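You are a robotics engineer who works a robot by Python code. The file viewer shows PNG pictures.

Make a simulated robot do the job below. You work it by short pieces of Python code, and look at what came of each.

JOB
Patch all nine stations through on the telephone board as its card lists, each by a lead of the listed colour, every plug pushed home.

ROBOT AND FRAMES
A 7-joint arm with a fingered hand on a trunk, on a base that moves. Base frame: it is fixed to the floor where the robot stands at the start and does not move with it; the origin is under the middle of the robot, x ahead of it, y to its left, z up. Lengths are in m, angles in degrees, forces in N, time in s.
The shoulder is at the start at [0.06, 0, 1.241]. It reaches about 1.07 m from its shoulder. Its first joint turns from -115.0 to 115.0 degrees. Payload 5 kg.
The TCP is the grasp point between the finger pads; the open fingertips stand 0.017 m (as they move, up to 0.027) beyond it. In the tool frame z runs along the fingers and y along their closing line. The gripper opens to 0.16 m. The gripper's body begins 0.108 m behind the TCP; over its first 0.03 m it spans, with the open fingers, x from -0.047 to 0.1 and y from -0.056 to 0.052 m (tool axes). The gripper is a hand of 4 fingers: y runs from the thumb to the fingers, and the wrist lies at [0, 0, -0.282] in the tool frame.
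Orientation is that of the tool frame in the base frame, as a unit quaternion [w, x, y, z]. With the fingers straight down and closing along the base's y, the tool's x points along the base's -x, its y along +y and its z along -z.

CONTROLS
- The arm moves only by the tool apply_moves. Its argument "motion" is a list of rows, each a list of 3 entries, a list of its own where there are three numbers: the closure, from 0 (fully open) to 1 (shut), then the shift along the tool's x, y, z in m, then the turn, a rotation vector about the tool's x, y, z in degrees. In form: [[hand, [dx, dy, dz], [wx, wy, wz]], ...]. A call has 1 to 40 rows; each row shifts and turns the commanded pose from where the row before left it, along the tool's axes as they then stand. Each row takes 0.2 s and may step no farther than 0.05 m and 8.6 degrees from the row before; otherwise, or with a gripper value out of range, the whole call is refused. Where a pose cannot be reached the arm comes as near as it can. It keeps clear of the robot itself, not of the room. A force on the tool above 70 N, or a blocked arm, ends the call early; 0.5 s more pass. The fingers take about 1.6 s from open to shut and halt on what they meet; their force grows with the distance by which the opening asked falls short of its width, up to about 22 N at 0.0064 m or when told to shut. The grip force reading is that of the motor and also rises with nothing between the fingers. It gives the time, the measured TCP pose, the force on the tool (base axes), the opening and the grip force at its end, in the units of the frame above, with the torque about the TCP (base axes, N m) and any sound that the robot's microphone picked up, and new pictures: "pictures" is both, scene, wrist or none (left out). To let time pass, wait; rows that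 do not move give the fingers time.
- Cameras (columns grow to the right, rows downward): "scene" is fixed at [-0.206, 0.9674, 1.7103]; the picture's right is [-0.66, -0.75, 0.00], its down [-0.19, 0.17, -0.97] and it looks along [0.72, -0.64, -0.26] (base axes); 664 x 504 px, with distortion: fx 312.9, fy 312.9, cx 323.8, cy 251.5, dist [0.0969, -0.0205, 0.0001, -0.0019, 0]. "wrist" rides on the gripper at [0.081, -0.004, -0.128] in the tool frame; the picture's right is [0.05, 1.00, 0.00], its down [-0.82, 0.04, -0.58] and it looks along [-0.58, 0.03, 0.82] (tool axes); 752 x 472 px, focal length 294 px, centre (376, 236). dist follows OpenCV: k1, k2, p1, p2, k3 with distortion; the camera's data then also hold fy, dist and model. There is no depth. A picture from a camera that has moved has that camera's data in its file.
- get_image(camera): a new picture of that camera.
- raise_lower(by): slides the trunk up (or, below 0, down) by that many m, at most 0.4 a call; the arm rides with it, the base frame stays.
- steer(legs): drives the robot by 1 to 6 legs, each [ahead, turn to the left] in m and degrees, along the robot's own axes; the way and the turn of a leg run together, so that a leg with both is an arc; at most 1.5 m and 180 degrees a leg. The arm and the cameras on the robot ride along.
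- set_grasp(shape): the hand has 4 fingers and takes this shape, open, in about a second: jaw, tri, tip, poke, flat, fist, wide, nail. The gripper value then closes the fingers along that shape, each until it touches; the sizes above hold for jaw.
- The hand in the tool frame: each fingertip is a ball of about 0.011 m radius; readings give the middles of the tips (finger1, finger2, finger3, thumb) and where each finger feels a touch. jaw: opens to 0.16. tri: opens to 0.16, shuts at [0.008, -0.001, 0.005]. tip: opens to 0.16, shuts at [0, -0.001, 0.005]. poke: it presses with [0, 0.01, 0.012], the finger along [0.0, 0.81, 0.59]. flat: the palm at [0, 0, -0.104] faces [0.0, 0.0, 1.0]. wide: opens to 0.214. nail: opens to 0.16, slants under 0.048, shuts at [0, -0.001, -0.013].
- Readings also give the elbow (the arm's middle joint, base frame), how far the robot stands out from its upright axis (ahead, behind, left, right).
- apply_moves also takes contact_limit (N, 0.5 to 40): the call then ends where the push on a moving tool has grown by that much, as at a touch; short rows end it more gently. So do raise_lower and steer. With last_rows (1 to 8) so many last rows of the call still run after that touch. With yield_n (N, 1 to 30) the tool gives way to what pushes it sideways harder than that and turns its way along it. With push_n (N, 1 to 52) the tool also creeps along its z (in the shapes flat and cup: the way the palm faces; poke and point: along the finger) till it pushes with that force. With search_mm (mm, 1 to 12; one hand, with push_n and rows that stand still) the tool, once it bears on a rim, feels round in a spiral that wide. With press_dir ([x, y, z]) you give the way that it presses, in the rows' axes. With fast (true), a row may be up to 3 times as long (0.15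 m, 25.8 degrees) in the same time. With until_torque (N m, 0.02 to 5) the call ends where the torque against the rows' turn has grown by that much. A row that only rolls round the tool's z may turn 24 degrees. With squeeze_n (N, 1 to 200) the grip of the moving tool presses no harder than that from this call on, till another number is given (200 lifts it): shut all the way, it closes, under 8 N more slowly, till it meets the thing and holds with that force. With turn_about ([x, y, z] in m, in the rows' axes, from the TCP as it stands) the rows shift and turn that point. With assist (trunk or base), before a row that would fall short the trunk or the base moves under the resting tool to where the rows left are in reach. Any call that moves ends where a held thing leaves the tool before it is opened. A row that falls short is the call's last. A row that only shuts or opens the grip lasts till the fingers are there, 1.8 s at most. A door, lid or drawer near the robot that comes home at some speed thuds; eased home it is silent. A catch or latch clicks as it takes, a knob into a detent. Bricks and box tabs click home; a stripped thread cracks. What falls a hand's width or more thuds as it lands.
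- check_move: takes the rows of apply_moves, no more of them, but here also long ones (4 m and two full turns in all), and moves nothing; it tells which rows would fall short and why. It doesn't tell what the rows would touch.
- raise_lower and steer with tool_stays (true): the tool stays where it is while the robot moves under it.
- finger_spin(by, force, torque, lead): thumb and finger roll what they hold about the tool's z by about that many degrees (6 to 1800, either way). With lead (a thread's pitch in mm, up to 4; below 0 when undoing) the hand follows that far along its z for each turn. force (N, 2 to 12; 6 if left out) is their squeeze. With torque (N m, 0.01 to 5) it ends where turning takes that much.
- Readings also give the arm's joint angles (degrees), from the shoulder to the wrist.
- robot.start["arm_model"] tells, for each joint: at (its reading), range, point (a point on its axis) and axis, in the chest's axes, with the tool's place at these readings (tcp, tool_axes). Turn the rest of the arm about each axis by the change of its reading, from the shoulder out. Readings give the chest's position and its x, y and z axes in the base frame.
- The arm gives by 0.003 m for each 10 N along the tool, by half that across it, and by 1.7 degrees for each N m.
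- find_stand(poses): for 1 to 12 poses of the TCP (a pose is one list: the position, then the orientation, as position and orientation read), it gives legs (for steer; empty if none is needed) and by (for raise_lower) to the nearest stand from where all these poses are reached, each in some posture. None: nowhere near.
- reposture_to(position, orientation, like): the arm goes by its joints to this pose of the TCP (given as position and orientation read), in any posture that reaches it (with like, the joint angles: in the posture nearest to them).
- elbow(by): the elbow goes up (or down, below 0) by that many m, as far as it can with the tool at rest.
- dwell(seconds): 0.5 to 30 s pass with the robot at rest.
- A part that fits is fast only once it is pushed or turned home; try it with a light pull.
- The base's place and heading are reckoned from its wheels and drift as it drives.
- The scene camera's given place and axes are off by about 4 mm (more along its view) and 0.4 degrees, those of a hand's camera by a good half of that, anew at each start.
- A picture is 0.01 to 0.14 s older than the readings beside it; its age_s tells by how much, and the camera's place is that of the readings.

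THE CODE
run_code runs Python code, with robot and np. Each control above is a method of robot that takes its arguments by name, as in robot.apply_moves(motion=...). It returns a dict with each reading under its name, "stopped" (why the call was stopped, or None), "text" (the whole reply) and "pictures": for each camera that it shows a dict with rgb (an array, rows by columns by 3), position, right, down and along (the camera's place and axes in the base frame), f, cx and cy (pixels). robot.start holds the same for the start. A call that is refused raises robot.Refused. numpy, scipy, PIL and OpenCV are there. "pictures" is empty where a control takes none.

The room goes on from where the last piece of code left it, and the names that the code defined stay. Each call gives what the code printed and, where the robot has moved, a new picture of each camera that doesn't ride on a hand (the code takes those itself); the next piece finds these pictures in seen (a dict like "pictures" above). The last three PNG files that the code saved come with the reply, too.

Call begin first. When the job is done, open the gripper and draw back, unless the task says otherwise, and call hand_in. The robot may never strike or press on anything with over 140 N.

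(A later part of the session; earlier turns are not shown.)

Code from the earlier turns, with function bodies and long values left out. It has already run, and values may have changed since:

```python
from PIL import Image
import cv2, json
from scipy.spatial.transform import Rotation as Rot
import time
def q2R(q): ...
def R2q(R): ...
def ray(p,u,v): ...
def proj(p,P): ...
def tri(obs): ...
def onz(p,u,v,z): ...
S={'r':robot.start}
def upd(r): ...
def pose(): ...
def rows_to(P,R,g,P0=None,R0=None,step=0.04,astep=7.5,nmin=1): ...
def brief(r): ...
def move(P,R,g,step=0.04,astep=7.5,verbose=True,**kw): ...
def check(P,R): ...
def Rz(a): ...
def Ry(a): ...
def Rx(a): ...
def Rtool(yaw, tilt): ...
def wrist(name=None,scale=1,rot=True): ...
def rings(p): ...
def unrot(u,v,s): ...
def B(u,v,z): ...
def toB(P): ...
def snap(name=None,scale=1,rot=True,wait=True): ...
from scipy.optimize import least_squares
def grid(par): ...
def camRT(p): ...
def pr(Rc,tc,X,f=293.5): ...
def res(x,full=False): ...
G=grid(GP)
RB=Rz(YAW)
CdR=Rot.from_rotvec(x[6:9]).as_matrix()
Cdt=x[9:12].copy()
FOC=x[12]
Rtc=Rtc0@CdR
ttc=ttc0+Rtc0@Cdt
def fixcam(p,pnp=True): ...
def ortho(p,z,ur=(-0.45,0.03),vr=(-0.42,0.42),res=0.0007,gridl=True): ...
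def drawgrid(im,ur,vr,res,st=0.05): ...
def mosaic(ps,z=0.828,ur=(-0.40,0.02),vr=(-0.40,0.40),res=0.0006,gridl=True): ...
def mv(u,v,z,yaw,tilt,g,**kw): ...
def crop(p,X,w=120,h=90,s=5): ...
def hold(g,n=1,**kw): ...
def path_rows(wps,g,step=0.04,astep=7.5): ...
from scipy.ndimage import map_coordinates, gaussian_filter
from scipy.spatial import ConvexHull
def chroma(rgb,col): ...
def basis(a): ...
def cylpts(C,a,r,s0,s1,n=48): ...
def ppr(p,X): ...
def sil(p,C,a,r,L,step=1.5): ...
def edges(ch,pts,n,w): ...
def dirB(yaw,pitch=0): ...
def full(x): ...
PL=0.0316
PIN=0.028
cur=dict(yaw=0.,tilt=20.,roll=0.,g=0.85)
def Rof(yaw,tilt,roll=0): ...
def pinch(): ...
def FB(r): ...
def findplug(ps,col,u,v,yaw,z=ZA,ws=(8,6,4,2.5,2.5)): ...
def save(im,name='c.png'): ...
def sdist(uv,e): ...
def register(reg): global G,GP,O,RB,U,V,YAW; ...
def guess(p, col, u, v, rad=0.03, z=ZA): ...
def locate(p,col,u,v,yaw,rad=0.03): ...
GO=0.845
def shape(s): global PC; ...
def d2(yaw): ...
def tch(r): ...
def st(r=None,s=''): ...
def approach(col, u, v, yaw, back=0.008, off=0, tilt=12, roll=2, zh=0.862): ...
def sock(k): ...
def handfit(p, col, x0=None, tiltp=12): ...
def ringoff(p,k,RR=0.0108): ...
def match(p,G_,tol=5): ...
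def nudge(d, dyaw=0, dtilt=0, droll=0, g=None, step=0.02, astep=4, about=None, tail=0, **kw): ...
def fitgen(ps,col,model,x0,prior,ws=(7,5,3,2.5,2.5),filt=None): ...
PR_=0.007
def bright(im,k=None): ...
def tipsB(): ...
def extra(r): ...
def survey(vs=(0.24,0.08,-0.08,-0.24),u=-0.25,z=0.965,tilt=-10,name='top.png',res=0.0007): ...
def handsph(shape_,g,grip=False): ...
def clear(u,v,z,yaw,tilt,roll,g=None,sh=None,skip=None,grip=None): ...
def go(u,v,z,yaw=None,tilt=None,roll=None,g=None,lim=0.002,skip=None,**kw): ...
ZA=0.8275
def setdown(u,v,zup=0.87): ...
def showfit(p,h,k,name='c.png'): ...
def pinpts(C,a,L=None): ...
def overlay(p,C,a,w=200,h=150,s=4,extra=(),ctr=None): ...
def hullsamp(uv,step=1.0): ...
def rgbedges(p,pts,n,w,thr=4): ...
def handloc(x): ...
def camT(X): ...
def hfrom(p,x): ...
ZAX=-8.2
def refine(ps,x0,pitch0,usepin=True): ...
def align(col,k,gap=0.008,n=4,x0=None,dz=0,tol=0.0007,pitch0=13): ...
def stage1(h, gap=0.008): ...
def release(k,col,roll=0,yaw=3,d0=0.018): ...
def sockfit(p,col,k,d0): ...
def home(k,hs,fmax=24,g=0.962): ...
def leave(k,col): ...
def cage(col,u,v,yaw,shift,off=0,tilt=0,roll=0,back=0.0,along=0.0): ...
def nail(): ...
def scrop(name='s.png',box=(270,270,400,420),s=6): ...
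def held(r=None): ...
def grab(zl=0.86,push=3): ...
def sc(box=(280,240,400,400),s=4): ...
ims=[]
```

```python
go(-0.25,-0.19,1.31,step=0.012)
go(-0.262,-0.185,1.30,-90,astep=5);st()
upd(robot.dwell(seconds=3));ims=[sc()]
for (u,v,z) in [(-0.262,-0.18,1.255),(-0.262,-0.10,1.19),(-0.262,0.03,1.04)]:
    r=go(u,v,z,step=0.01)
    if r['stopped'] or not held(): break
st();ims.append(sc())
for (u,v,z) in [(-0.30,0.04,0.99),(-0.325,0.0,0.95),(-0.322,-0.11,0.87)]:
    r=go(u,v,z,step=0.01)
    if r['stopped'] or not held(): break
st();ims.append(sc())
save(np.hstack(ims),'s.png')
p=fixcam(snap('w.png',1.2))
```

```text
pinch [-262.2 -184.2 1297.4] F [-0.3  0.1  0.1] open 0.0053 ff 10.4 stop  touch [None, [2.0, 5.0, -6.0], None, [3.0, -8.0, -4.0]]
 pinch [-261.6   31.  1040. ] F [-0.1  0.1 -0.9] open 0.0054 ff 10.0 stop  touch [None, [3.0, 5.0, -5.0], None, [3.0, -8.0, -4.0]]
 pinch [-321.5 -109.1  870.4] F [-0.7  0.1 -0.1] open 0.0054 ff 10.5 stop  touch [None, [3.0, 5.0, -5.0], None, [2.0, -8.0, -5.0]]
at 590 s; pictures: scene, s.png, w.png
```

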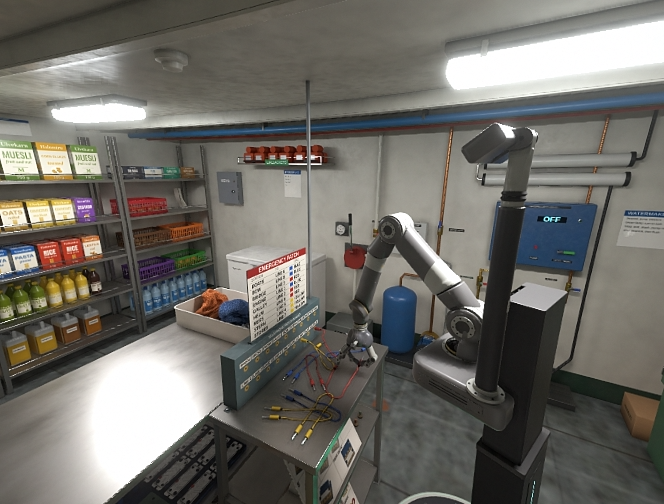

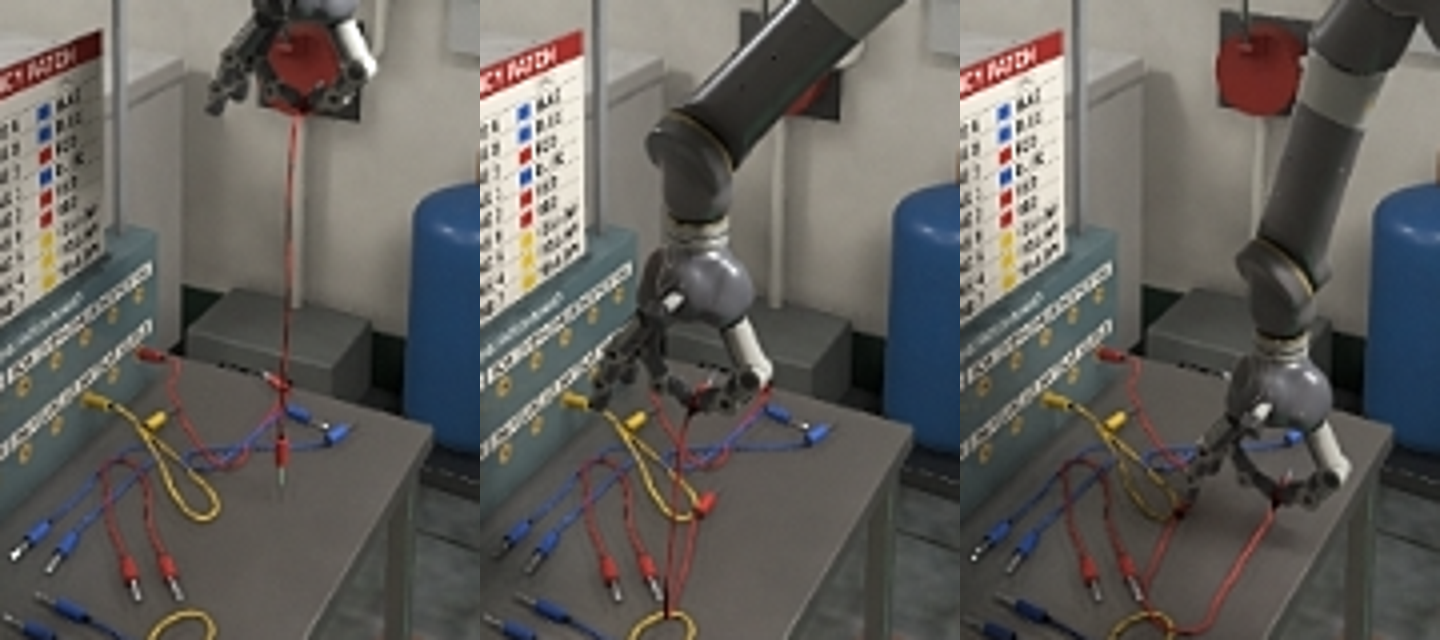

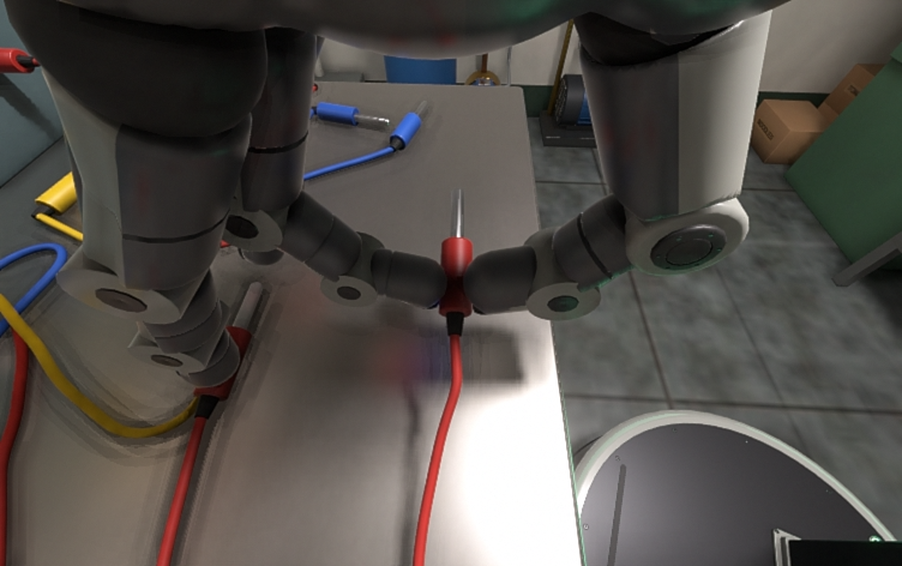

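```python
def setdown(u,v,zup=0.87,roll=7):
    go(u,v,0.853,roll=roll,step=0.012)
    r=go(u,v,0.833,step=0.004,contact_limit=5);st(r,'set')
    r=hold(GO,2,squeeze_n=200);cur['g']=GO
    u,v,z=pinch();go(u,v,zup,step=0.008)
go(-0.305,-0.185,0.86,step=0.01)
setdown(-0.305,-0.185)
go(-0.28,-0.2,0.94,0,0,0)
def look(vs=(-0.26,-0.12,0.02),ur=(-0.385,-0.01),vr=(-0.39,0.15),res=0.00055):
    sv=survey(vs=vs,z=0.955,u=-0.235)
    save(mosaic(sv,z=0.826,ur=ur,vr=vr,res=res),'top.png');return sv
sv=look()
```

```text
aerr 0.3 pinch [-306.2 -186.3  834.5] F [-1.3 -0.1  1. ] open 0.0061 ff 9.8 stop stopped in row 6: the force on the tool changed by as much a touch [None, [0.0, 4.0, -5.0], None, [2.0, -8.0, -7.0]]
set pinch [-306.2 -186.3  834.5] F [-1.3 -0.1  1. ] open 0.0061 ff 9.8 stop stopped in row 6: the force on the tool changed by as much a touch [None, [0.0, 4.0, -5.0], None, [2.0, -8.0, -7.0]]
at 605 s; pictures: scene, top.png
```

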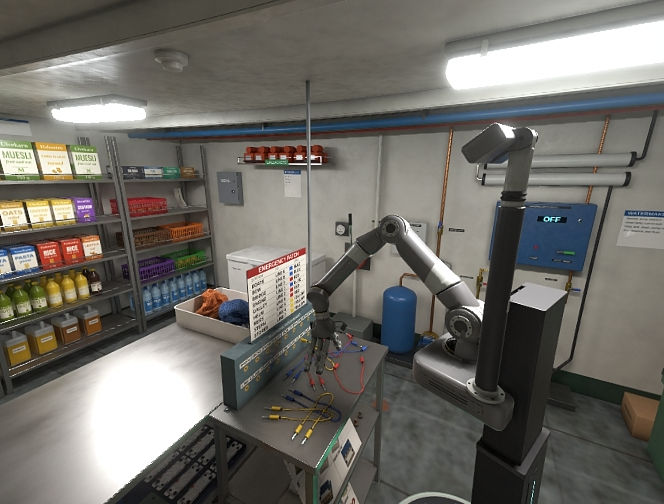

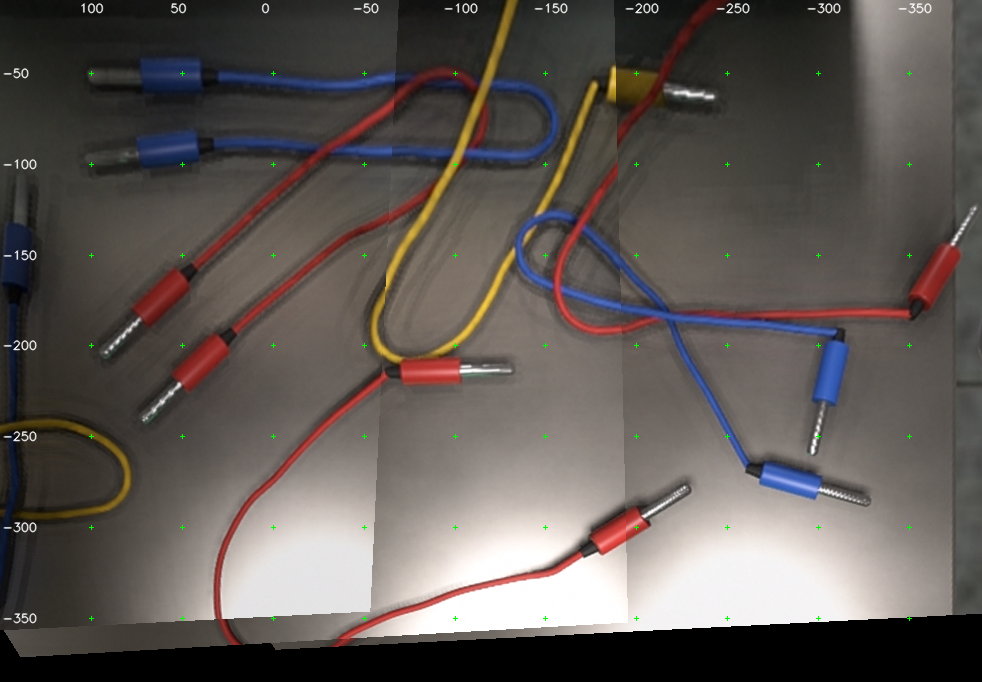

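```python
f=locate(sv[0],'r',-0.162,-0.365,-32);print(f)
go(-0.22,-0.25,0.93,0,0,0,g=GO,step=0.045)
go(-0.21,-0.33,0.90,f[2]-180,0,0)
f=cage('r',*f[:3],0.055,off=-180)
nail()
go(-0.205,-0.305,0.885,-190,12,2)
p=fixcam(snap('w.png',1.2));print(locate(p,'b',-0.215,-0.305,170))
```

```text
(-0.16397182687787332, -0.36225443734415086, -30.855990367913673, 0.17722203705073203, 87.0)
cage pinch [-161.9 -363.1  836.4] F [ 0.1  0.9 -0.4] open 0.0219 ff 0.0 stop  touch []
moved pinch [-134.8 -311.2  835.3] F [-0.  -0.3  0.5] open 0.0219 ff 0.0 stop  touch []
no blob (np.float64(0.056114828989466875), np.float64(-0.26783167613636366), np.float64(-0.2860873579545455), np.float64(83.83867796762863))
None
at 633 s; pictures: scene, w.png
```

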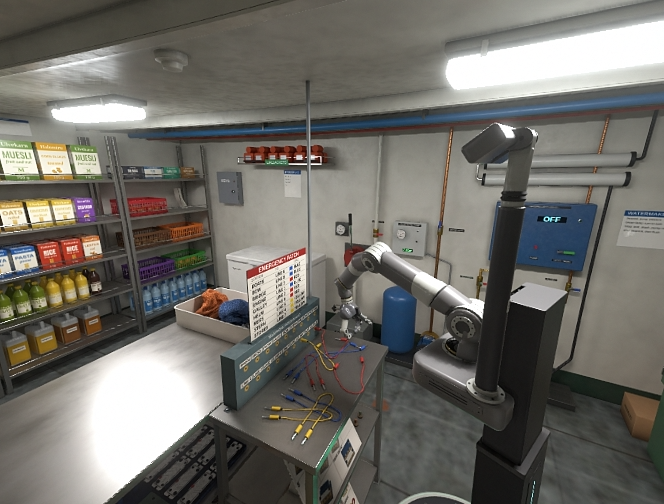

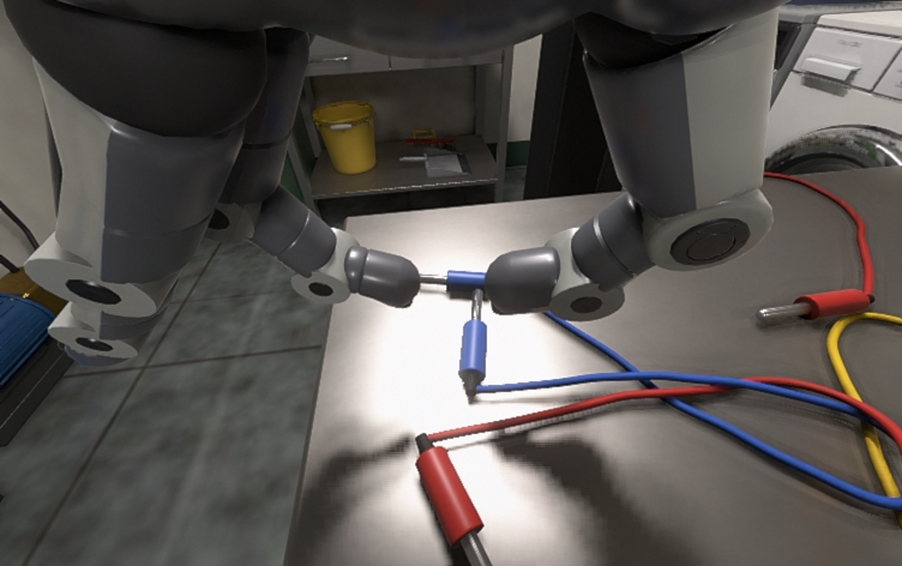

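```python
def guess(p,col,u,v,rad=0.03,z=None):
    res=0.0005;ur=(u-rad-0.03,u+rad+0.03);vr=(v-rad-0.03,v+rad+0.03)
    im=ortho(p,ZA if z is None else z,ur,vr,res,False);ch=chroma(im,col);best=None
    for th in (0.2,0.13,0.08):
        m=(ch>th).astype(np.uint8)
        if col=='r': m&=(chroma(im,'y')<0.2).astype(np.uint8)
        m=cv2.morphologyEx(m,cv2.MORPH_CLOSE,np.ones((5,5),np.uint8))
        m=cv2.morphologyEx(m,cv2.MORPH_OPEN,cv2.getStructuringElement(cv2.MORPH_ELLIPSE,(19,19)))
        n,lab,stt,cen=cv2.connectedComponentsWithStats(m)
        for i in range(1,n):
            if stt[i,4]<900: continue
            yy,xx=np.nonzero(lab==i);uu=ur[1]-yy*res;vv=vr[1]-xx*res
            c=np.array([uu.mean(),vv.mean()]);w,e=np.linalg.eigh(np.cov(uu,vv));ang=np.degrees(np.arctan2(e[1,1],e[0,1]))
            dd=np.hypot(c[0]-u,c[1]-v)
            if best is None or dd<best[0]: best=(dd,c[0],c[1],ang)
        if best and best[0]<rad: break
    return best
f=locate(p,'b',-0.215,-0.305,170);print(f)
f=approach('b',*f[:3],off=-360)
p=fixcam(snap('w.png',1.0))
r=grab(0.865,push=4)
r=hold(1.0,2,squeeze_n=10)
r=go(-0.25,-0.32,0.89,-110,step=0.012,astep=4,contact_limit=3);st(r)
r=go(-0.30,-0.33,0.92,-90,step=0.012,astep=4,contact_limit=3);st(r)
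save(sc((280,290,400,400),6),'s.png')
```

```text
(-0.21967484661102432, -0.29195325548713963, 166.51908673176987, 0.12252803624664121, 84.0)
seen [ -0.2194  -0.2931 166.9248   0.05    88.    ]
aerr 0.4 pinch [-211.3 -294.4  833. ] F [0.  1.3 2.6] open 0.0248 ff 0.1 stop stopped in row 7: the force on the tool changed by as much a touch [None, None, None, [8.0, -18.0, -2.0]]
down pinch [-211.3 -294.4  833. ] F [0.  1.3 2.6] open 0.0248 ff 0.1 stop stopped in row 7: the force on the tool changed by as much a touch [None, None, None, [8.0, -18.0, -2.0]]
shut pinch [-211.6 -294.4  831. ] F [-0.8  0.6  3.1] open 0.0086 ff 5.3 stop  touch [None, [-0.0, 5.0, -10.0], None, [4.0, -11.0, -7.0]]
lift pinch [-211.1 -295.3  864.4] F [ 0.7 -0.2 -0.4] open 0.0079 ff 4.7 stop  touch [None, [0.0, 4.0, -10.0], None, [0.0, -9.0, -11.0]]
 pinch [-250.2 -319.9  890.5] F [ 0.3  0.1 -0.5] open 0.0065 ff 10.0 stop  touch [None, [0.0, 4.0, -10.0], None, [1.0, -8.0, -11.0]]
 pinch [-300.1 -328.6  919. ] F [ 0.2 -0.5 -0.4] open 0.0065 ff 10.1 stop  touch [None, [-0.0, 4.0, -10.0], None, [1.0, -8.0, -11.0]]
at 652 s; pictures: scene, w.png, s.png
```

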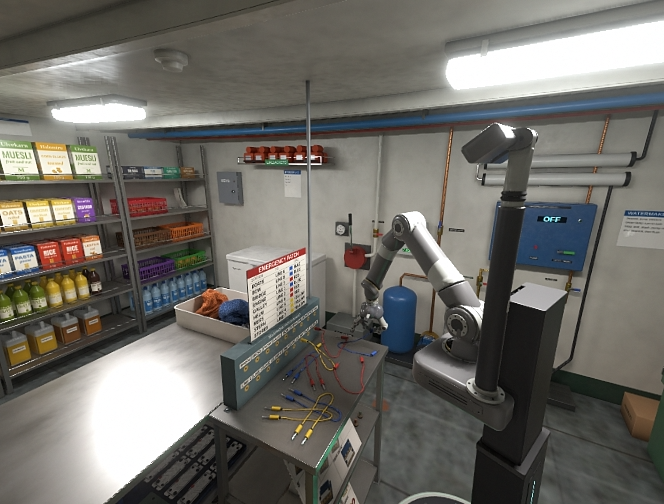

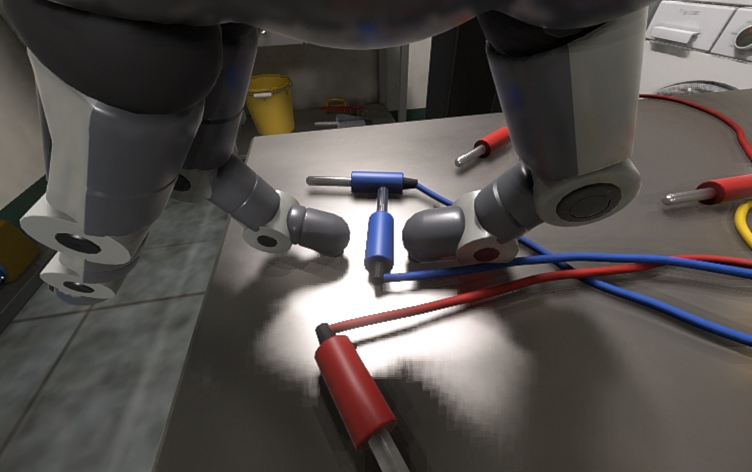

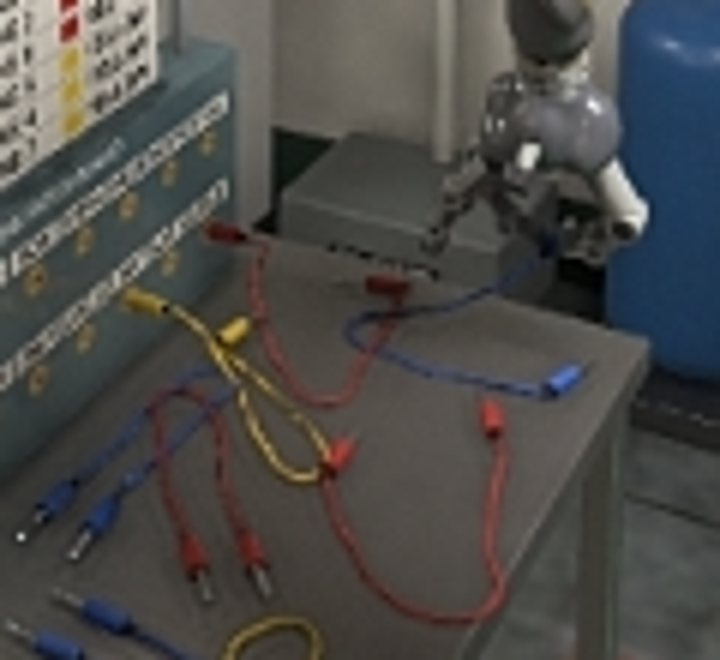

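```python
r=go(-0.24,-0.26,0.99,-50,step=0.015,astep=4,contact_limit=3);st(r)
r=go(-0.16,-0.20,0.93,0,12,2,step=0.015,astep=4,contact_limit=3);st(r)
r=hold(1.0,3,squeeze_n=17);st(r)
p=fixcam(snap('w.png',1.0))
k=('L',8);s_=sock(k)
go(-0.085,s_[1],s_[2]+0.004,step=0.015,fine=1);st()
p,h=align('b',k);showfit(p,h,k)
print(clear(-0.042,s_[1],s_[2]+0.004,cur['yaw'],cur['tilt'],cur['roll'],0.88,grip=True),clear(-0.035,s_[1],s_[2],5,18,2,0.96))
```

```text
pinch [-242.7 -262.4  992.8] F [-0.4  1.  -0.4] open 0.0059 ff 9.8 stop  touch [None, [-0.0, 4.0, -9.0], None, [1.0, -8.0, -11.0]]
 pinch [-158.  -198.6  928.1] F [ 0.1 -0.   0. ] open 0.0058 ff 9.8 stop  touch [None, [-0.0, 4.0, -9.0], None, [1.0, -8.0, -12.0]]
 pinch [-158.4 -198.9  928.1] F [ 0.1 -0.1 -0.1] open 0.0048 ff 16.8 stop  touch [None, [0.0, 4.0, -10.0], None, [-1.0, -8.0, -9.0]]
 pinch [ -84.2 -197.6  884.3] F [ 1.3 -0.  -0.8] open 0.0046 ff 17.2 stop  touch [None, [0.0, 4.0, -8.0], None, [0.0, -8.0, -9.0]]
fit [ 6.3  1.5 -8.2 -0.5 11.2] md 0.58 0.38 n 18 24 rings 4 err [24.1 -2.8 -0.9] yaw -0.5 pitch 0.7
fit [ 6.2  1.5 -8.2 -0.5 11.1] md 0.49 0.32 n 28 67 rings 0 err [ 0.8 -1.1 -0.9] yaw -0.4 pitch 1.1
fit [ 6.8  1.5 -8.2 -0.3 11.9] md 0.62 0.54 n 22 87 rings 0 err [-0.5  0.6  0.2] yaw -0.3 pitch 0.3
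{'board': np.float64(-0.0021), 'bp': 3, 'table': np.float64(0.0327), 'tp': 1, 'plug': np.float64(0.0029), 'pk': ('L', 9), 'pp': np.float64(4.0)} {'board': np.float64(0.0071), 'bp': 3, 'table': np.float64(0.0462), 'tp': 1, 'plug': np.float64(0.004), 'pk': ('L', 9), 'pp': np.float64(4.0)}
at 669 s; pictures: scene, w.png, c.png
```

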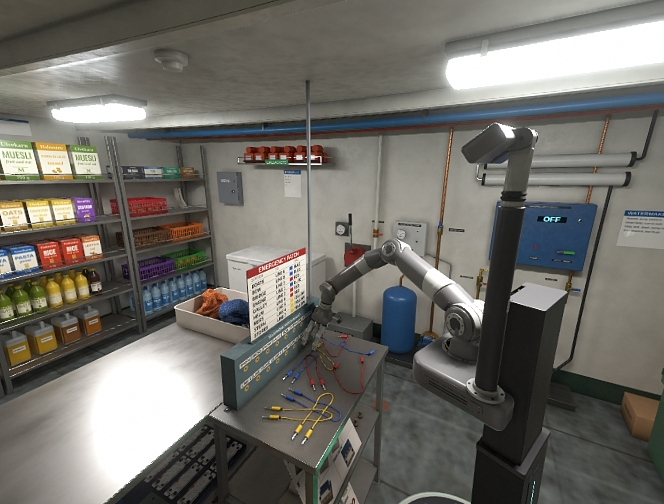

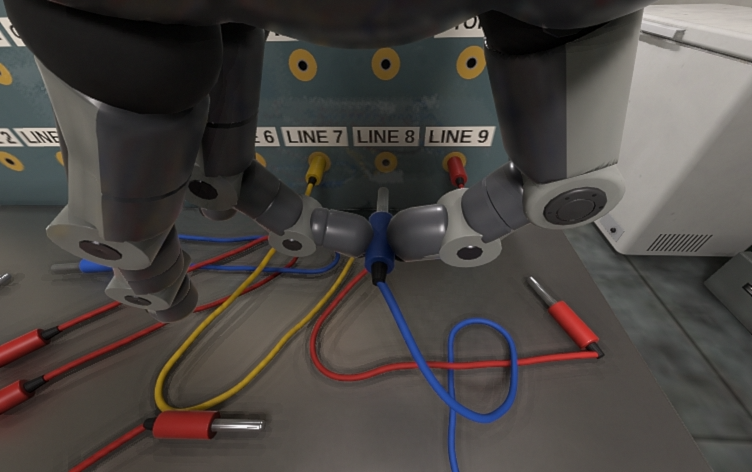

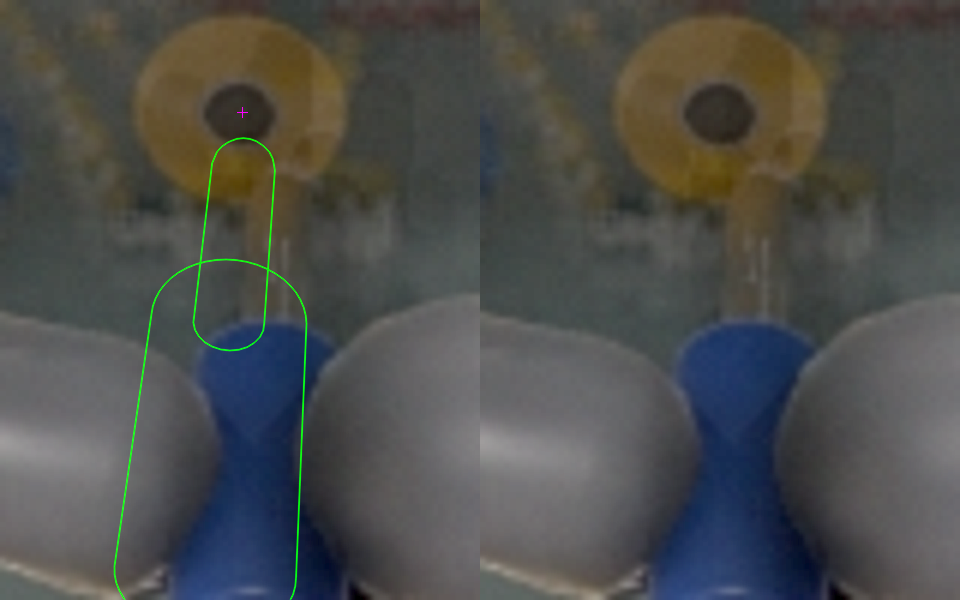

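```python
def zaxis(r=None):
    r=r or S['r'];ff=r['finger_force'];o0=np.interp(ff,[5,10,17,22],[0.0082,0.0064,0.0055,0.0052])
    rho=np.hypot((o0+0.024)/2,0.0053);D=(r['opening']+0.024)/2
    return -13.5+1e3*np.sqrt(max(rho**2-D**2,0.003**2))
def coarse(p,col,pitch0):
    ch=np.clip(chroma(p['rgb'],col),0,0.25);best=None
    if col=='y':
        ch=ch*(p['rgb'][...,2].astype(float)<0.45*p['rgb'][...,0])
    yy,xx=np.mgrid[170:300,345:405];Q=np.c_[xx.ravel(),yy.ravel()].astype(float);val=ch[170:300,345:405].ravel()
    vis=np.ones(len(Q),bool)
    for t,rr in ((p['tips'][1],0.0115),(p['tips'][3],0.0135)):
        t=np.array(t);vis&=np.linalg.norm(Q-camT(t)[0],axis=1)>rr*FOC/((t-ttc)@Rtc[:,2])
    for s in np.arange(-4,15,1.):
        for y in (-3.5,-2.5,-1.5):
            x=np.array([s,y,ZAX,-1,pitch0]);c,a=handloc(x);d=sdist(camT(cylpts(c,a,PR_,-PL/2,PL/2,24)),Q)
            sc_=((val-0.1)*(d<0)*vis).sum()
            if best is None or sc_>best[0]: best=(sc_,x)
    return best[1]
def align(col,k,gap=0.008,n=5,x0=None,dz=0,tol=0.0007,pitch0=13,yoff=1.0):
    global ZAX
    s_=sock(k);ps=[]
    for i in range(n):
        p=fixcam(snap());ps.append(p);ZAX=zaxis()
        if x0 is None:
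            c0=coarse(p,col,pitch0);cand=[]
            for dp in (-3,0,3):
                for dy in (-3,0,3):
                    cand.append(refine([p],c0+[dp*0.25,0,0,dy,dp],pitch0))
            x0=max(cand,key=lambda c:c[3]*np.exp(-c[1]*2)+c[4]*np.exp(-c[2]*2))[0]
        x0,m1,m2,n1,n2=refine(ps[-2:],x0,pitch0);h=hfrom(p,x0)
        a=RB.T@h['a'];ya=np.degrees(np.arctan2(a[1],a[0]))-yoff;pi=np.degrees(np.arcsin(a[2]));e=s_+[-gap,0,dz]-toB(h['tip'])
        print('fit',x0.round(1),'md %.2f %.2f n %d %d rings %d'%(m1,m2,n1,n2,p['n']),'err',(e*1e3).round(1),'yaw %.1f pitch %.1f'%(ya,pi))
        if (np.abs(e[1:]).max()<tol and abs(e[0])<0.003 and abs(ya)<1.2 and abs(pi)<1.5) or i==n-1: break
        c,al=h['loc']
        nudge(e,-ya if abs(ya)>0.8 else 0,-pi if abs(pi)>1.0 else 0,about=c+al*(PL/2+PIN))
    h['e']=e
    return p,h
nudge([-0.005,0.003,0])
p,h=align('b',k,yoff=2);showfit(p,h,k);print(cur,pinch())
```

```text
fit [ 0.1 -2.6 -7.  -0.2 14.7] md 0.22 0.25 n 55 46 rings 0 err [10.3  1.8  4.9] yaw -2.0 pitch -2.5
fit [ 0.4 -2.6 -7.  -0.2 16. ] md 0.27 0.22 n 109 69 rings 0 err [ 1.3 -0.3  0.2] yaw -0.4 pitch -1.5
fit [ 0.4 -2.6 -7.1 -0.2 16.3] md 0.25 0.27 n 107 67 rings 0 err [-0.4 -0.6  0.7] yaw -0.1 pitch -0.2
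fit [ 0.3 -2.4 -7.1 -0.5 15.7] md 0.25 0.30 n 98 78 rings 0 err [ 0.2 -0.8 -0.2] yaw -0.4 pitch 0.3
fit [ 0.3 -2.4 -7.1 -0.5 15.7] md 0.21 0.23 n 94 76 rings 0 err [ 0.8  0.9 -1.1] yaw -0.4 pitch 0.2
{'yaw': np.float64(1.9873002996536744), 'tilt': np.float64(16.03317766641421), 'roll': np.float64(2.0), 'g': 1.0} [-0.0545 -0.1994  0.886 ]
at 675 s; pictures: scene, c.png
```

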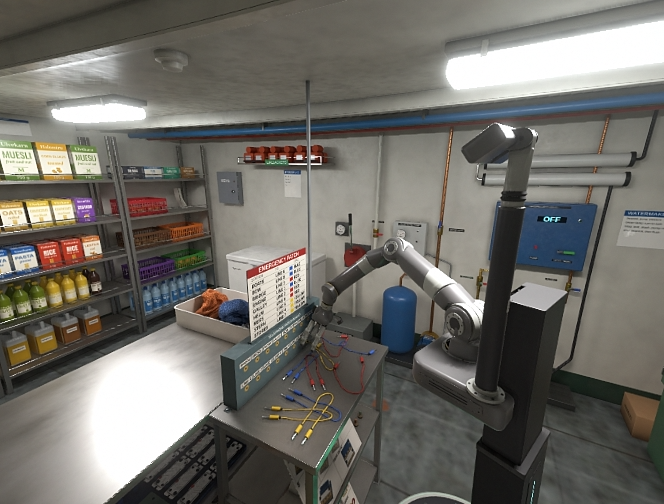

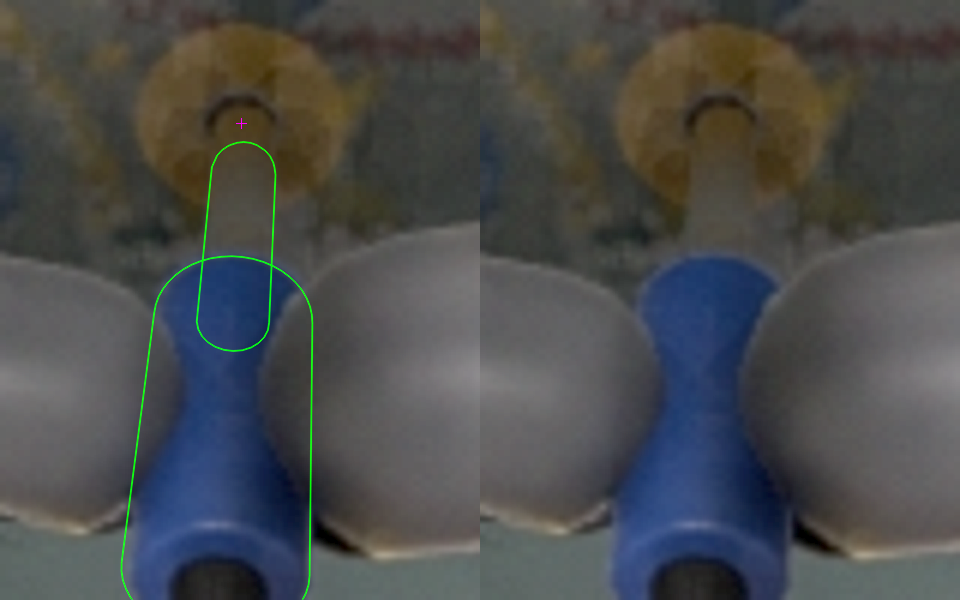

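```python
ims=[]
c0=h['x'].copy()
for pt in (16,12,9,6):
    x_=c0+[(pt-c0[4])*0.3,0,0,0,pt-c0[4]]
    out=refine([p],x_,pt);print(pt,np.round(out[0],1),np.round(out[1:],2))
    hh=hfrom(p,out[0]);ims.append(bright(overlay(p,hh['C'],hh['a'],56,120,5,ctr=h['C']+h['a']*0.008)))
save(np.hstack(ims));print(ringoff(p,k),ppr(p,G[k]));st()
```

```text
16 [ 0.3 -2.4 -7.1 -0.4 15.5] [ 0.27  0.2  49.   36.  ]
12 [ 0.2 -2.4 -7.1 -0.5 15.3] [ 0.2   0.17 49.   36.  ]
9 [-1.8 -2.4 -7.1 -0.7  5.9] [ 0.12  0.3  36.   64.  ]
6 [-1.8 -2.4 -7.1 -0.6  5.8] [ 0.16  0.28 36.   67.  ]
(array([368.2148, 282.0672]), np.float64(0.0003337473881348399), np.int64(50)) [[368.2097 281.9673]]
 pinch [ -54.5 -199.4  886. ] F [ 0.1 -0.  -0.3] open 0.0046 ff 16.8 stop  touch [None, [0.0, 4.0, -9.0], None, [-0.0, -8.0, -8.0]]
at 675 s; pictures: c.png
```

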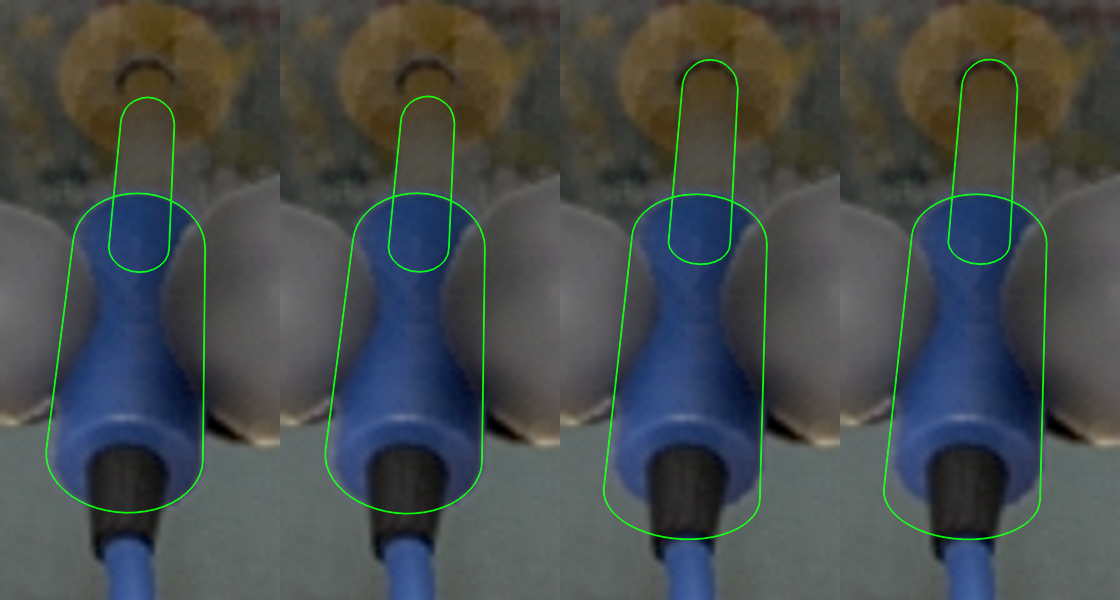

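```python
SH=dict(r=7.0,L=32.0,rf=1.2,rp=3.3,pin=28.5,rt=1.8)
def rcyl(C,a,r,s0,s1,f0,f1,n=28):
    e1,e2=basis(a);t=np.linspace(0,2*np.pi,n,endpoint=False);c=np.cos(t)[:,None]*e1+np.sin(t)[:,None]*e2
    th=np.linspace(0,np.pi/2,5)
    pr_=[(s0+f0-f0*np.sin(x),r-f0+f0*np.cos(x)) for x in (th if f0>0 else th[:1])]+[(s1-f1+f1*np.sin(x),r-f1+f1*np.cos(x)) for x in th]
    return np.vstack([C+a*s+c*max(rr,1e-5) for s,rr in pr_])
def bodyP(C,a,sh=None):
    s=sh or SH;return rcyl(C,a,s['r']/1e3,-s['L']/2e3,s['L']/2e3,s['rf']/1e3,s['rf']/1e3)
def pinP(C,a,sh=None):
    s=sh or SH;return rcyl(C,a,s['rp']/1e3,s['L']/2e3,(s['L']/2+s['pin'])/1e3,0,s['rt']/1e3)
def overlay(p,C,a,w=200,h=150,s=4,extra=(),ctr=None):
    uv=ppr(p,C if ctr is None else ctr)[0];x0=int(uv[0]-w/2);y0=int(uv[1]-h/2)
    im=np.array(Image.fromarray(p['rgb']).crop((x0,y0,x0+w,y0+h)).resize((w*s,h*s),Image.BICUBIC))
    def T(q): return ((q-[x0,y0]+0.5)*s-0.5)
    for X in (bodyP(C,a),pinP(C,a)):
        q=ppr(p,X);q=T(q[ConvexHull(q).vertices])
        for pt in hullsamp(q,5)[0]: cv2.circle(im,(int(round(pt[0]*8)),int(round(pt[1]*8))),6,(0,255,0),-1,cv2.LINE_AA,3)
    for X in extra:
        q=T(ppr(p,X))[0];cv2.drawMarker(im,(int(round(q[0])),int(round(q[1]))),(255,0,255),cv2.MARKER_CROSS,10,1)
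    return im[::-1,::-1]
back=np.r_[pinch()]
go(-0.13,-0.17,0.885,0,8,2,step=0.02)
pa=fixcam(snap());f=locate(pa,'r',-0.215,-0.087,-90);print(f)
go(-0.13,-0.22,0.90,-25,8,2,step=0.02)
pb=fixcam(snap());f2=locate(pb,'r',-0.14,-0.325,15,0.04);print(f2)
save(np.hstack([overlay(pa,B(f[0],f[1],ZA),dirB(f[2]),150,110,5,ctr=B(f[0],f[1],ZA)+dirB(f[2])*0.012),overlay(pb,B(f2[0],f2[1],ZA),dirB(f2[2]),110,110,5,ctr=B(f2[0],f2[1],ZA)+dirB(f2[2])*0.012)]))
```

```text
(-0.21520391690799678, -0.0833345798116562, -88.24119018457037, 0.18512400649334276, 91.0)
(-0.1319506320712306, -0.3526093535484475, -64.47140483771328, 0.23395665025982276, 14.0)
at 678 s; pictures: scene, c.png
```

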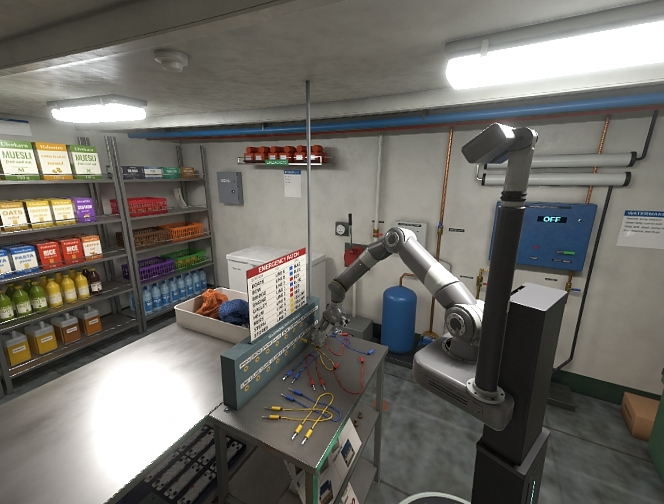

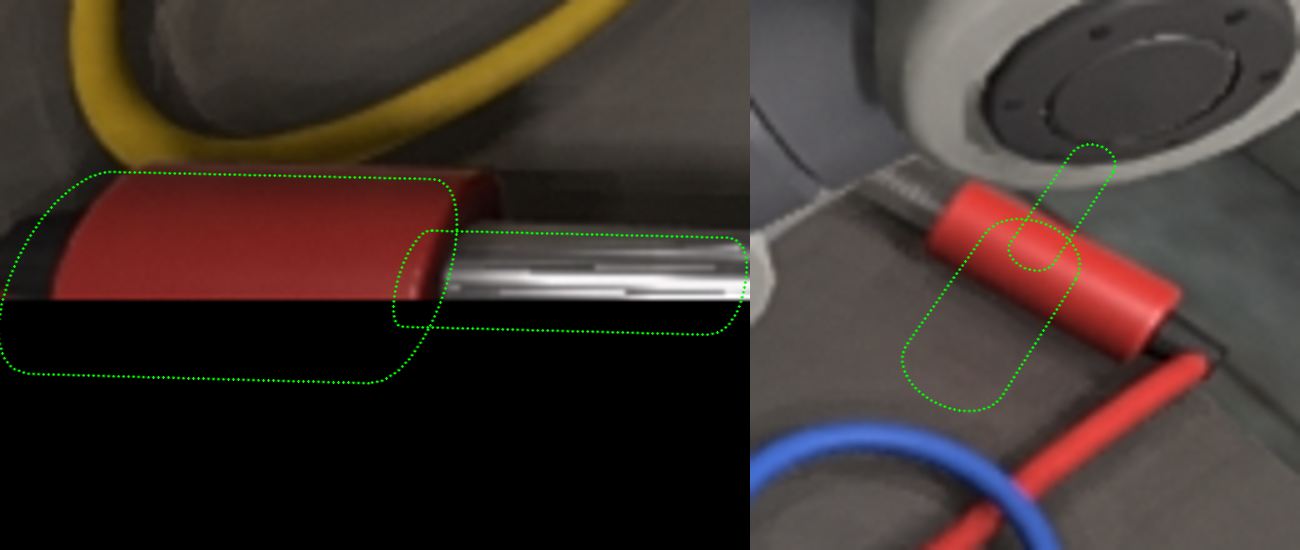

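```python
go(-0.17,-0.15,0.875,0,10,2,step=0.02)
pa=fixcam(snap())
go(-0.18,-0.15,0.885,35,5,2,step=0.02)
pb=fixcam(snap())
f=findplug([pa,pb],'r',-0.215,-0.087,-90);print(f)
def shapefit(ps,f):
    x=np.r_[f[0]*1e3,f[1]*1e3,ZA*1e3,f[2],7,32,0.7,3.3,28.5,1.8]
    def m(x): return B(*(x[:3]/1e3)),dirB(x[3]),dict(zip(('r','L','rf','rp','pin','rt'),x[4:]))
    x0=x.copy()
    for w in (4,3,2,2):
        C,a,sh=m(x);D=[]
        for p in ps:
            ub=ppr(p,bodyP(C,a,sh));up=ppr(p,pinP(C,a,sh))
            q,n=hullsamp(ub);ok=sdist(up,q)>1.5;e,o=rgbedges(p,q[ok],n[ok],w,8);eb=e[o]
            q,n=hullsamp(up);ok=sdist(ub,q)>2.5;e,o=rgbedges(p,q[ok],n[ok],w,6);D.append((p,eb,e[o]))
        def fn(x):
            C,a,sh=m(x);return np.r_[np.concatenate([np.r_[sdist(ppr(p,bodyP(C,a,sh)),eb),sdist(ppr(p,pinP(C,a,sh)),ep)] for p,eb,ep in D])/0.4,(x-x0)/[9,9,0.3,9,1,2,1,1,3,2]]
        so=least_squares(fn,x,loss='cauchy',bounds=(np.r_[[-1e4]*6,0.05,0,0,0.05],np.r_[[1e4]*9,3.2]));x=so.x
    return x,m(x),np.median(np.abs(so.fun))*0.4
x_,(C,a,sh),md=shapefit([pa,pb],f);print(x_.round(2),md);SH=sh
save(np.hstack([overlay(q,C,a,170,110,4,ctr=C+a*0.012) for q in (pa,pb)]))
```

```text
(np.float64(-0.21495772446306674), np.float64(-0.08762944880120133), np.float64(-88.49137254915226), 0.1257253937321332, 305)
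[-214.15  -87.11  827.49  -88.35    6.92   32.94    1.9     1.44   27.08    0.86] 0.21124602421204486
at 682 s; pictures: scene, c.png
```

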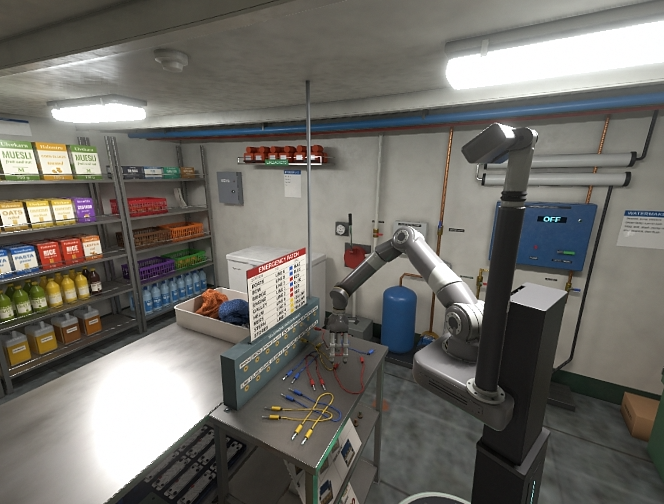

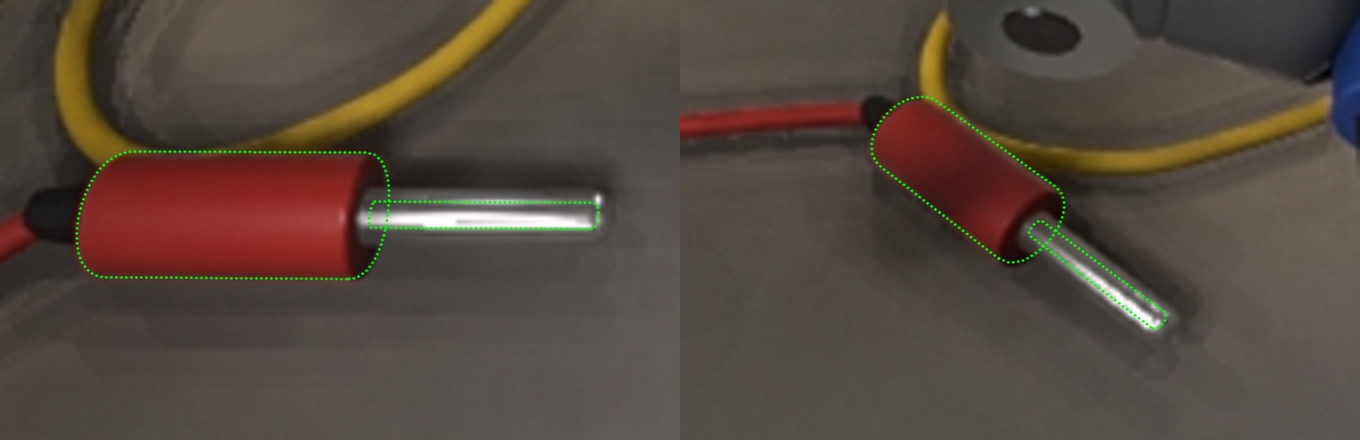

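```python
from scipy.optimize import minimize
SH=dict(r=7.0,L=32.0,rf=0.8,rp=3.15,pin=29.0,rt=1.0);PL=0.032;PIN=0.029
def gradstack(p):
    if '_g' not in p:
        a=p['rgb'].astype(np.float32);a=np.sqrt(a+8)*16
        a=cv2.GaussianBlur(a,(0,0),0.55);p['_g']=(np.gradient(a,axis=1),np.gradient(a,axis=0))
    return p['_g']
def cscore(ps,x,parts=False):
    c,a=handloc(x);ub=camT(bodyP(c,a));up=camT(pinP(c,a))
    qb,nb=hullsamp(ub);qp,npn=hullsamp(up,0.8)
    ok=np.ones(len(qb),bool)
    for t,rr in ((ps[-1]['tips'][1],0.0115),(ps[-1]['tips'][3],0.0135)):
        t=np.array(t);ok&=np.linalg.norm(qb-camT(t)[0],axis=1)>rr*FOC/((t-ttc)@Rtc[:,2])+1.5
    ok&=np.linalg.norm(qb-camT(c-a*(PL/2+0.006))[0],axis=1)>9.5
    qb,nb=qb[ok],nb[ok];okp=sdist(ub,qp)>2;qp,npn=qp[okp],npn[okp]
    def gs(q,n,cap):
        t=0
        for p in ps:
            gx,gy=gradstack(p)
            g=np.sqrt(sum((map_coordinates(gx[...,i],q.T[::-1],order=1)*n[:,0]+map_coordinates(gy[...,i],q.T[::-1],order=1)*n[:,1])**2 for i in range(3)))
            t=t+g/(g+cap)
        return t/len(ps)
    sb=gs(qb,nb,25);sp=gs(qp,npn,8)
    grp=[sb[nb[:,1]>0.6],sb[nb[:,1]<-0.35],sb[np.abs(nb[:,1])<0.35],sp[npn[:,1]>0.6],sp[npn[:,1]<=0.6]]
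    v=np.array([g.mean() if len(g) else 0 for g in grp])
    return v if parts else v@[1,0.7,0.6,1,0.7]
def cfit(ps,col,x0=None,pitch0=12):
    ex=lambda y:np.array([y[0],y[1],ZAX,y[2],y[3]])
    pen=lambda y:0.5*((y[3]-pitch0)/3)**2*0.12+0.5*((y[2]+1)/3)**2*0.05
    if x0 is None:
        c0=coarse(ps[-1],col,pitch0);st_=[np.array([c0[0]+ds+dp*0.25,c0[1],-1+dy,pitch0+dp]) for dp in (-7,-4,-2,0,2,4) for ds in (-1.5,0,1.5) for dy in (-2,0,2)]
    else:
        y0=np.array(x0)[[0,1,3,4]];st_=[y0+[dp*0.25,0,0,dp] for dp in (-3,-1.5,0,1.5,3)]
    f=lambda y:-cscore(ps,ex(y))+pen(y)
    st_=sorted(st_,key=f)[:3 if x0 is None else 2]
    rs=[minimize(f,y,method='Nelder-Mead',options=dict(initial_simplex=np.vstack([y,y+np.diag([0.7,0.4,0.8,1.])]),xatol=0.05,fatol=1e-3,maxfev=130)) for y in st_]
    b=min(rs,key=lambda r:r.fun);return ex(b.x),cscore(ps,ex(b.x),True)
def fixcam(p,pnp=True):
    if p.get('fixed'): return p
    Rc,tc=camRT(p);tc=tc+Rc@Cdt;Rc=Rc@CdR
    u_,_,vt=np.linalg.svd(Rc);Rc=u_@vt
    if 'P' in p: tc=0.5*tc+0.5*(p['P']+p['R']@ttc)
    def setp(Rc,tc): p.update(position=tc,right=Rc[:,0],down=Rc[:,1],along=Rc[:,2],f=FOC)
    setp(Rc,tc);p['n']=0;p['corr']=np.zeros(3)
    if pnp:
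        m=match(p,G,5)
        if len(m)>=1:
            ks=list(m)
            def f(e): return np.r_[(pr(Rot.from_rotvec(e[3:]).as_matrix()@Rc,tc+e[:3],[G[k] for k in ks],FOC)-np.array([m[k] for k in ks])).ravel()/0.2,e[:3]/0.0008,e[3:]/0.0012]
            e=least_squares(f,np.zeros(6),loss='soft_l1',x_scale=0.001).x
            setp(Rot.from_rotvec(e[3:]).as_matrix()@Rc,tc+e[:3]);p['n']=len(m);p['corr']=e[:3]
    p['fixed']=True
    return p
def align(col,k,gap=0.008,n=5,x0=None,dz=0,tol=0.0007,pitch0=12,yoff=1.0,ps=None):
    global ZAX
    s_=sock(k);ps=list(ps or [])
    for i in range(n):
        p=fixcam(snap());ps.append(p);ZAX=zaxis()
        x0,sc_=cfit(ps[-4:],col,x0,pitch0);h=hfrom(p,x0)
        a=RB.T@h['a'];ya=np.degrees(np.arctan2(a[1],a[0]))-yoff;pi=np.degrees(np.arcsin(a[2]));e=s_+[-gap,0,dz]-toB(h['tip'])
        print('fit',x0.round(1),sc_.round(2),'rings',p['n'],'err',(e*1e3).round(1),'yaw %.1f pitch %.1f'%(ya,pi))
        if (np.abs(e[1:]).max()<tol and abs(e[0])<0.003 and abs(ya)<1.2 and abs(pi)<1.5) or i==n-1: break
        c,al=h['loc']
        nudge(e,-ya if abs(ya)>0.8 else 0,-pi if abs(pi)>1.0 else 0,about=c+al*(PL/2+PIN))
    h['e']=e
    return p,h
def showfit(p,h,k,name='c.png'):
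    ctr=h['C']+h['a']*0.016
    save(np.hstack([bright(overlay(p,h['C'],h['a'],64,120,5,extra=[G[k]],ctr=ctr)),bright(crop(p,ctr,64,120,5))]),name)
t0=time.time()
for q in (pa,pb,p): print(cfit([q],'b'))
print(cfit([pa,pb,p],'b'),time.time()-t0)
go(-0.12,s_[1],0.89,2,12,2,step=0.02)
go(-0.075,s_[1],s_[2]+0.005,step=0.015);st()
p,h=align('b',k,yoff=2,ps=[pa,pb]);showfit(p,h,k);print(cur,pinch())
```

```text
(array([ 0.3418, -2.5733, -7.0547,  0.106 , 12.4267]), array([0.4051, 0.5666, 0.5048, 0.7324, 0.7013]))
(array([-0.0412, -2.6904, -7.0547, -0.1543, 12.6872]), array([0.4024, 0.5648, 0.5317, 0.7867, 0.6375]))
(array([ 0.4147, -2.5686, -7.0547, -0.1005, 12.9893]), array([0.3287, 0.4123, 0.2956, 0.601 , 0.3992]))
(array([ 0.1964, -2.6129, -7.0547,  0.0218, 12.6563]), array([0.3616, 0.5111, 0.4439, 0.7022, 0.5807])) 4.314852237701416
 pinch [ -76.5 -197.4  885.5] F [-0.3  0.4 -0.4] open 0.0034 ff 7.6 stop  touch [None, [2.0, 4.0, -8.0], None, [2.0, -8.0, -10.0]]
fit [ 1.9 -2.6 -4.3 -0.3 11.4] [0.41 0.54 0.49 0.57 0.56] rings 4 err [19.2 -0.1  2.3] yaw -0.2 pitch 0.8
fit [ 1.7 -2.6 -4.6 -0.3 11.7] [0.37 0.48 0.45 0.55 0.49] rings 1 err [-0.1 -0.6 -0.2] yaw -0.2 pitch 0.3
{'yaw': np.int64(2), 'tilt': np.int64(12), 'roll': np.int64(2), 'g': 1.0} [-0.0565 -0.1978  0.8885]
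at 687 s; pictures: scene, c.png
```

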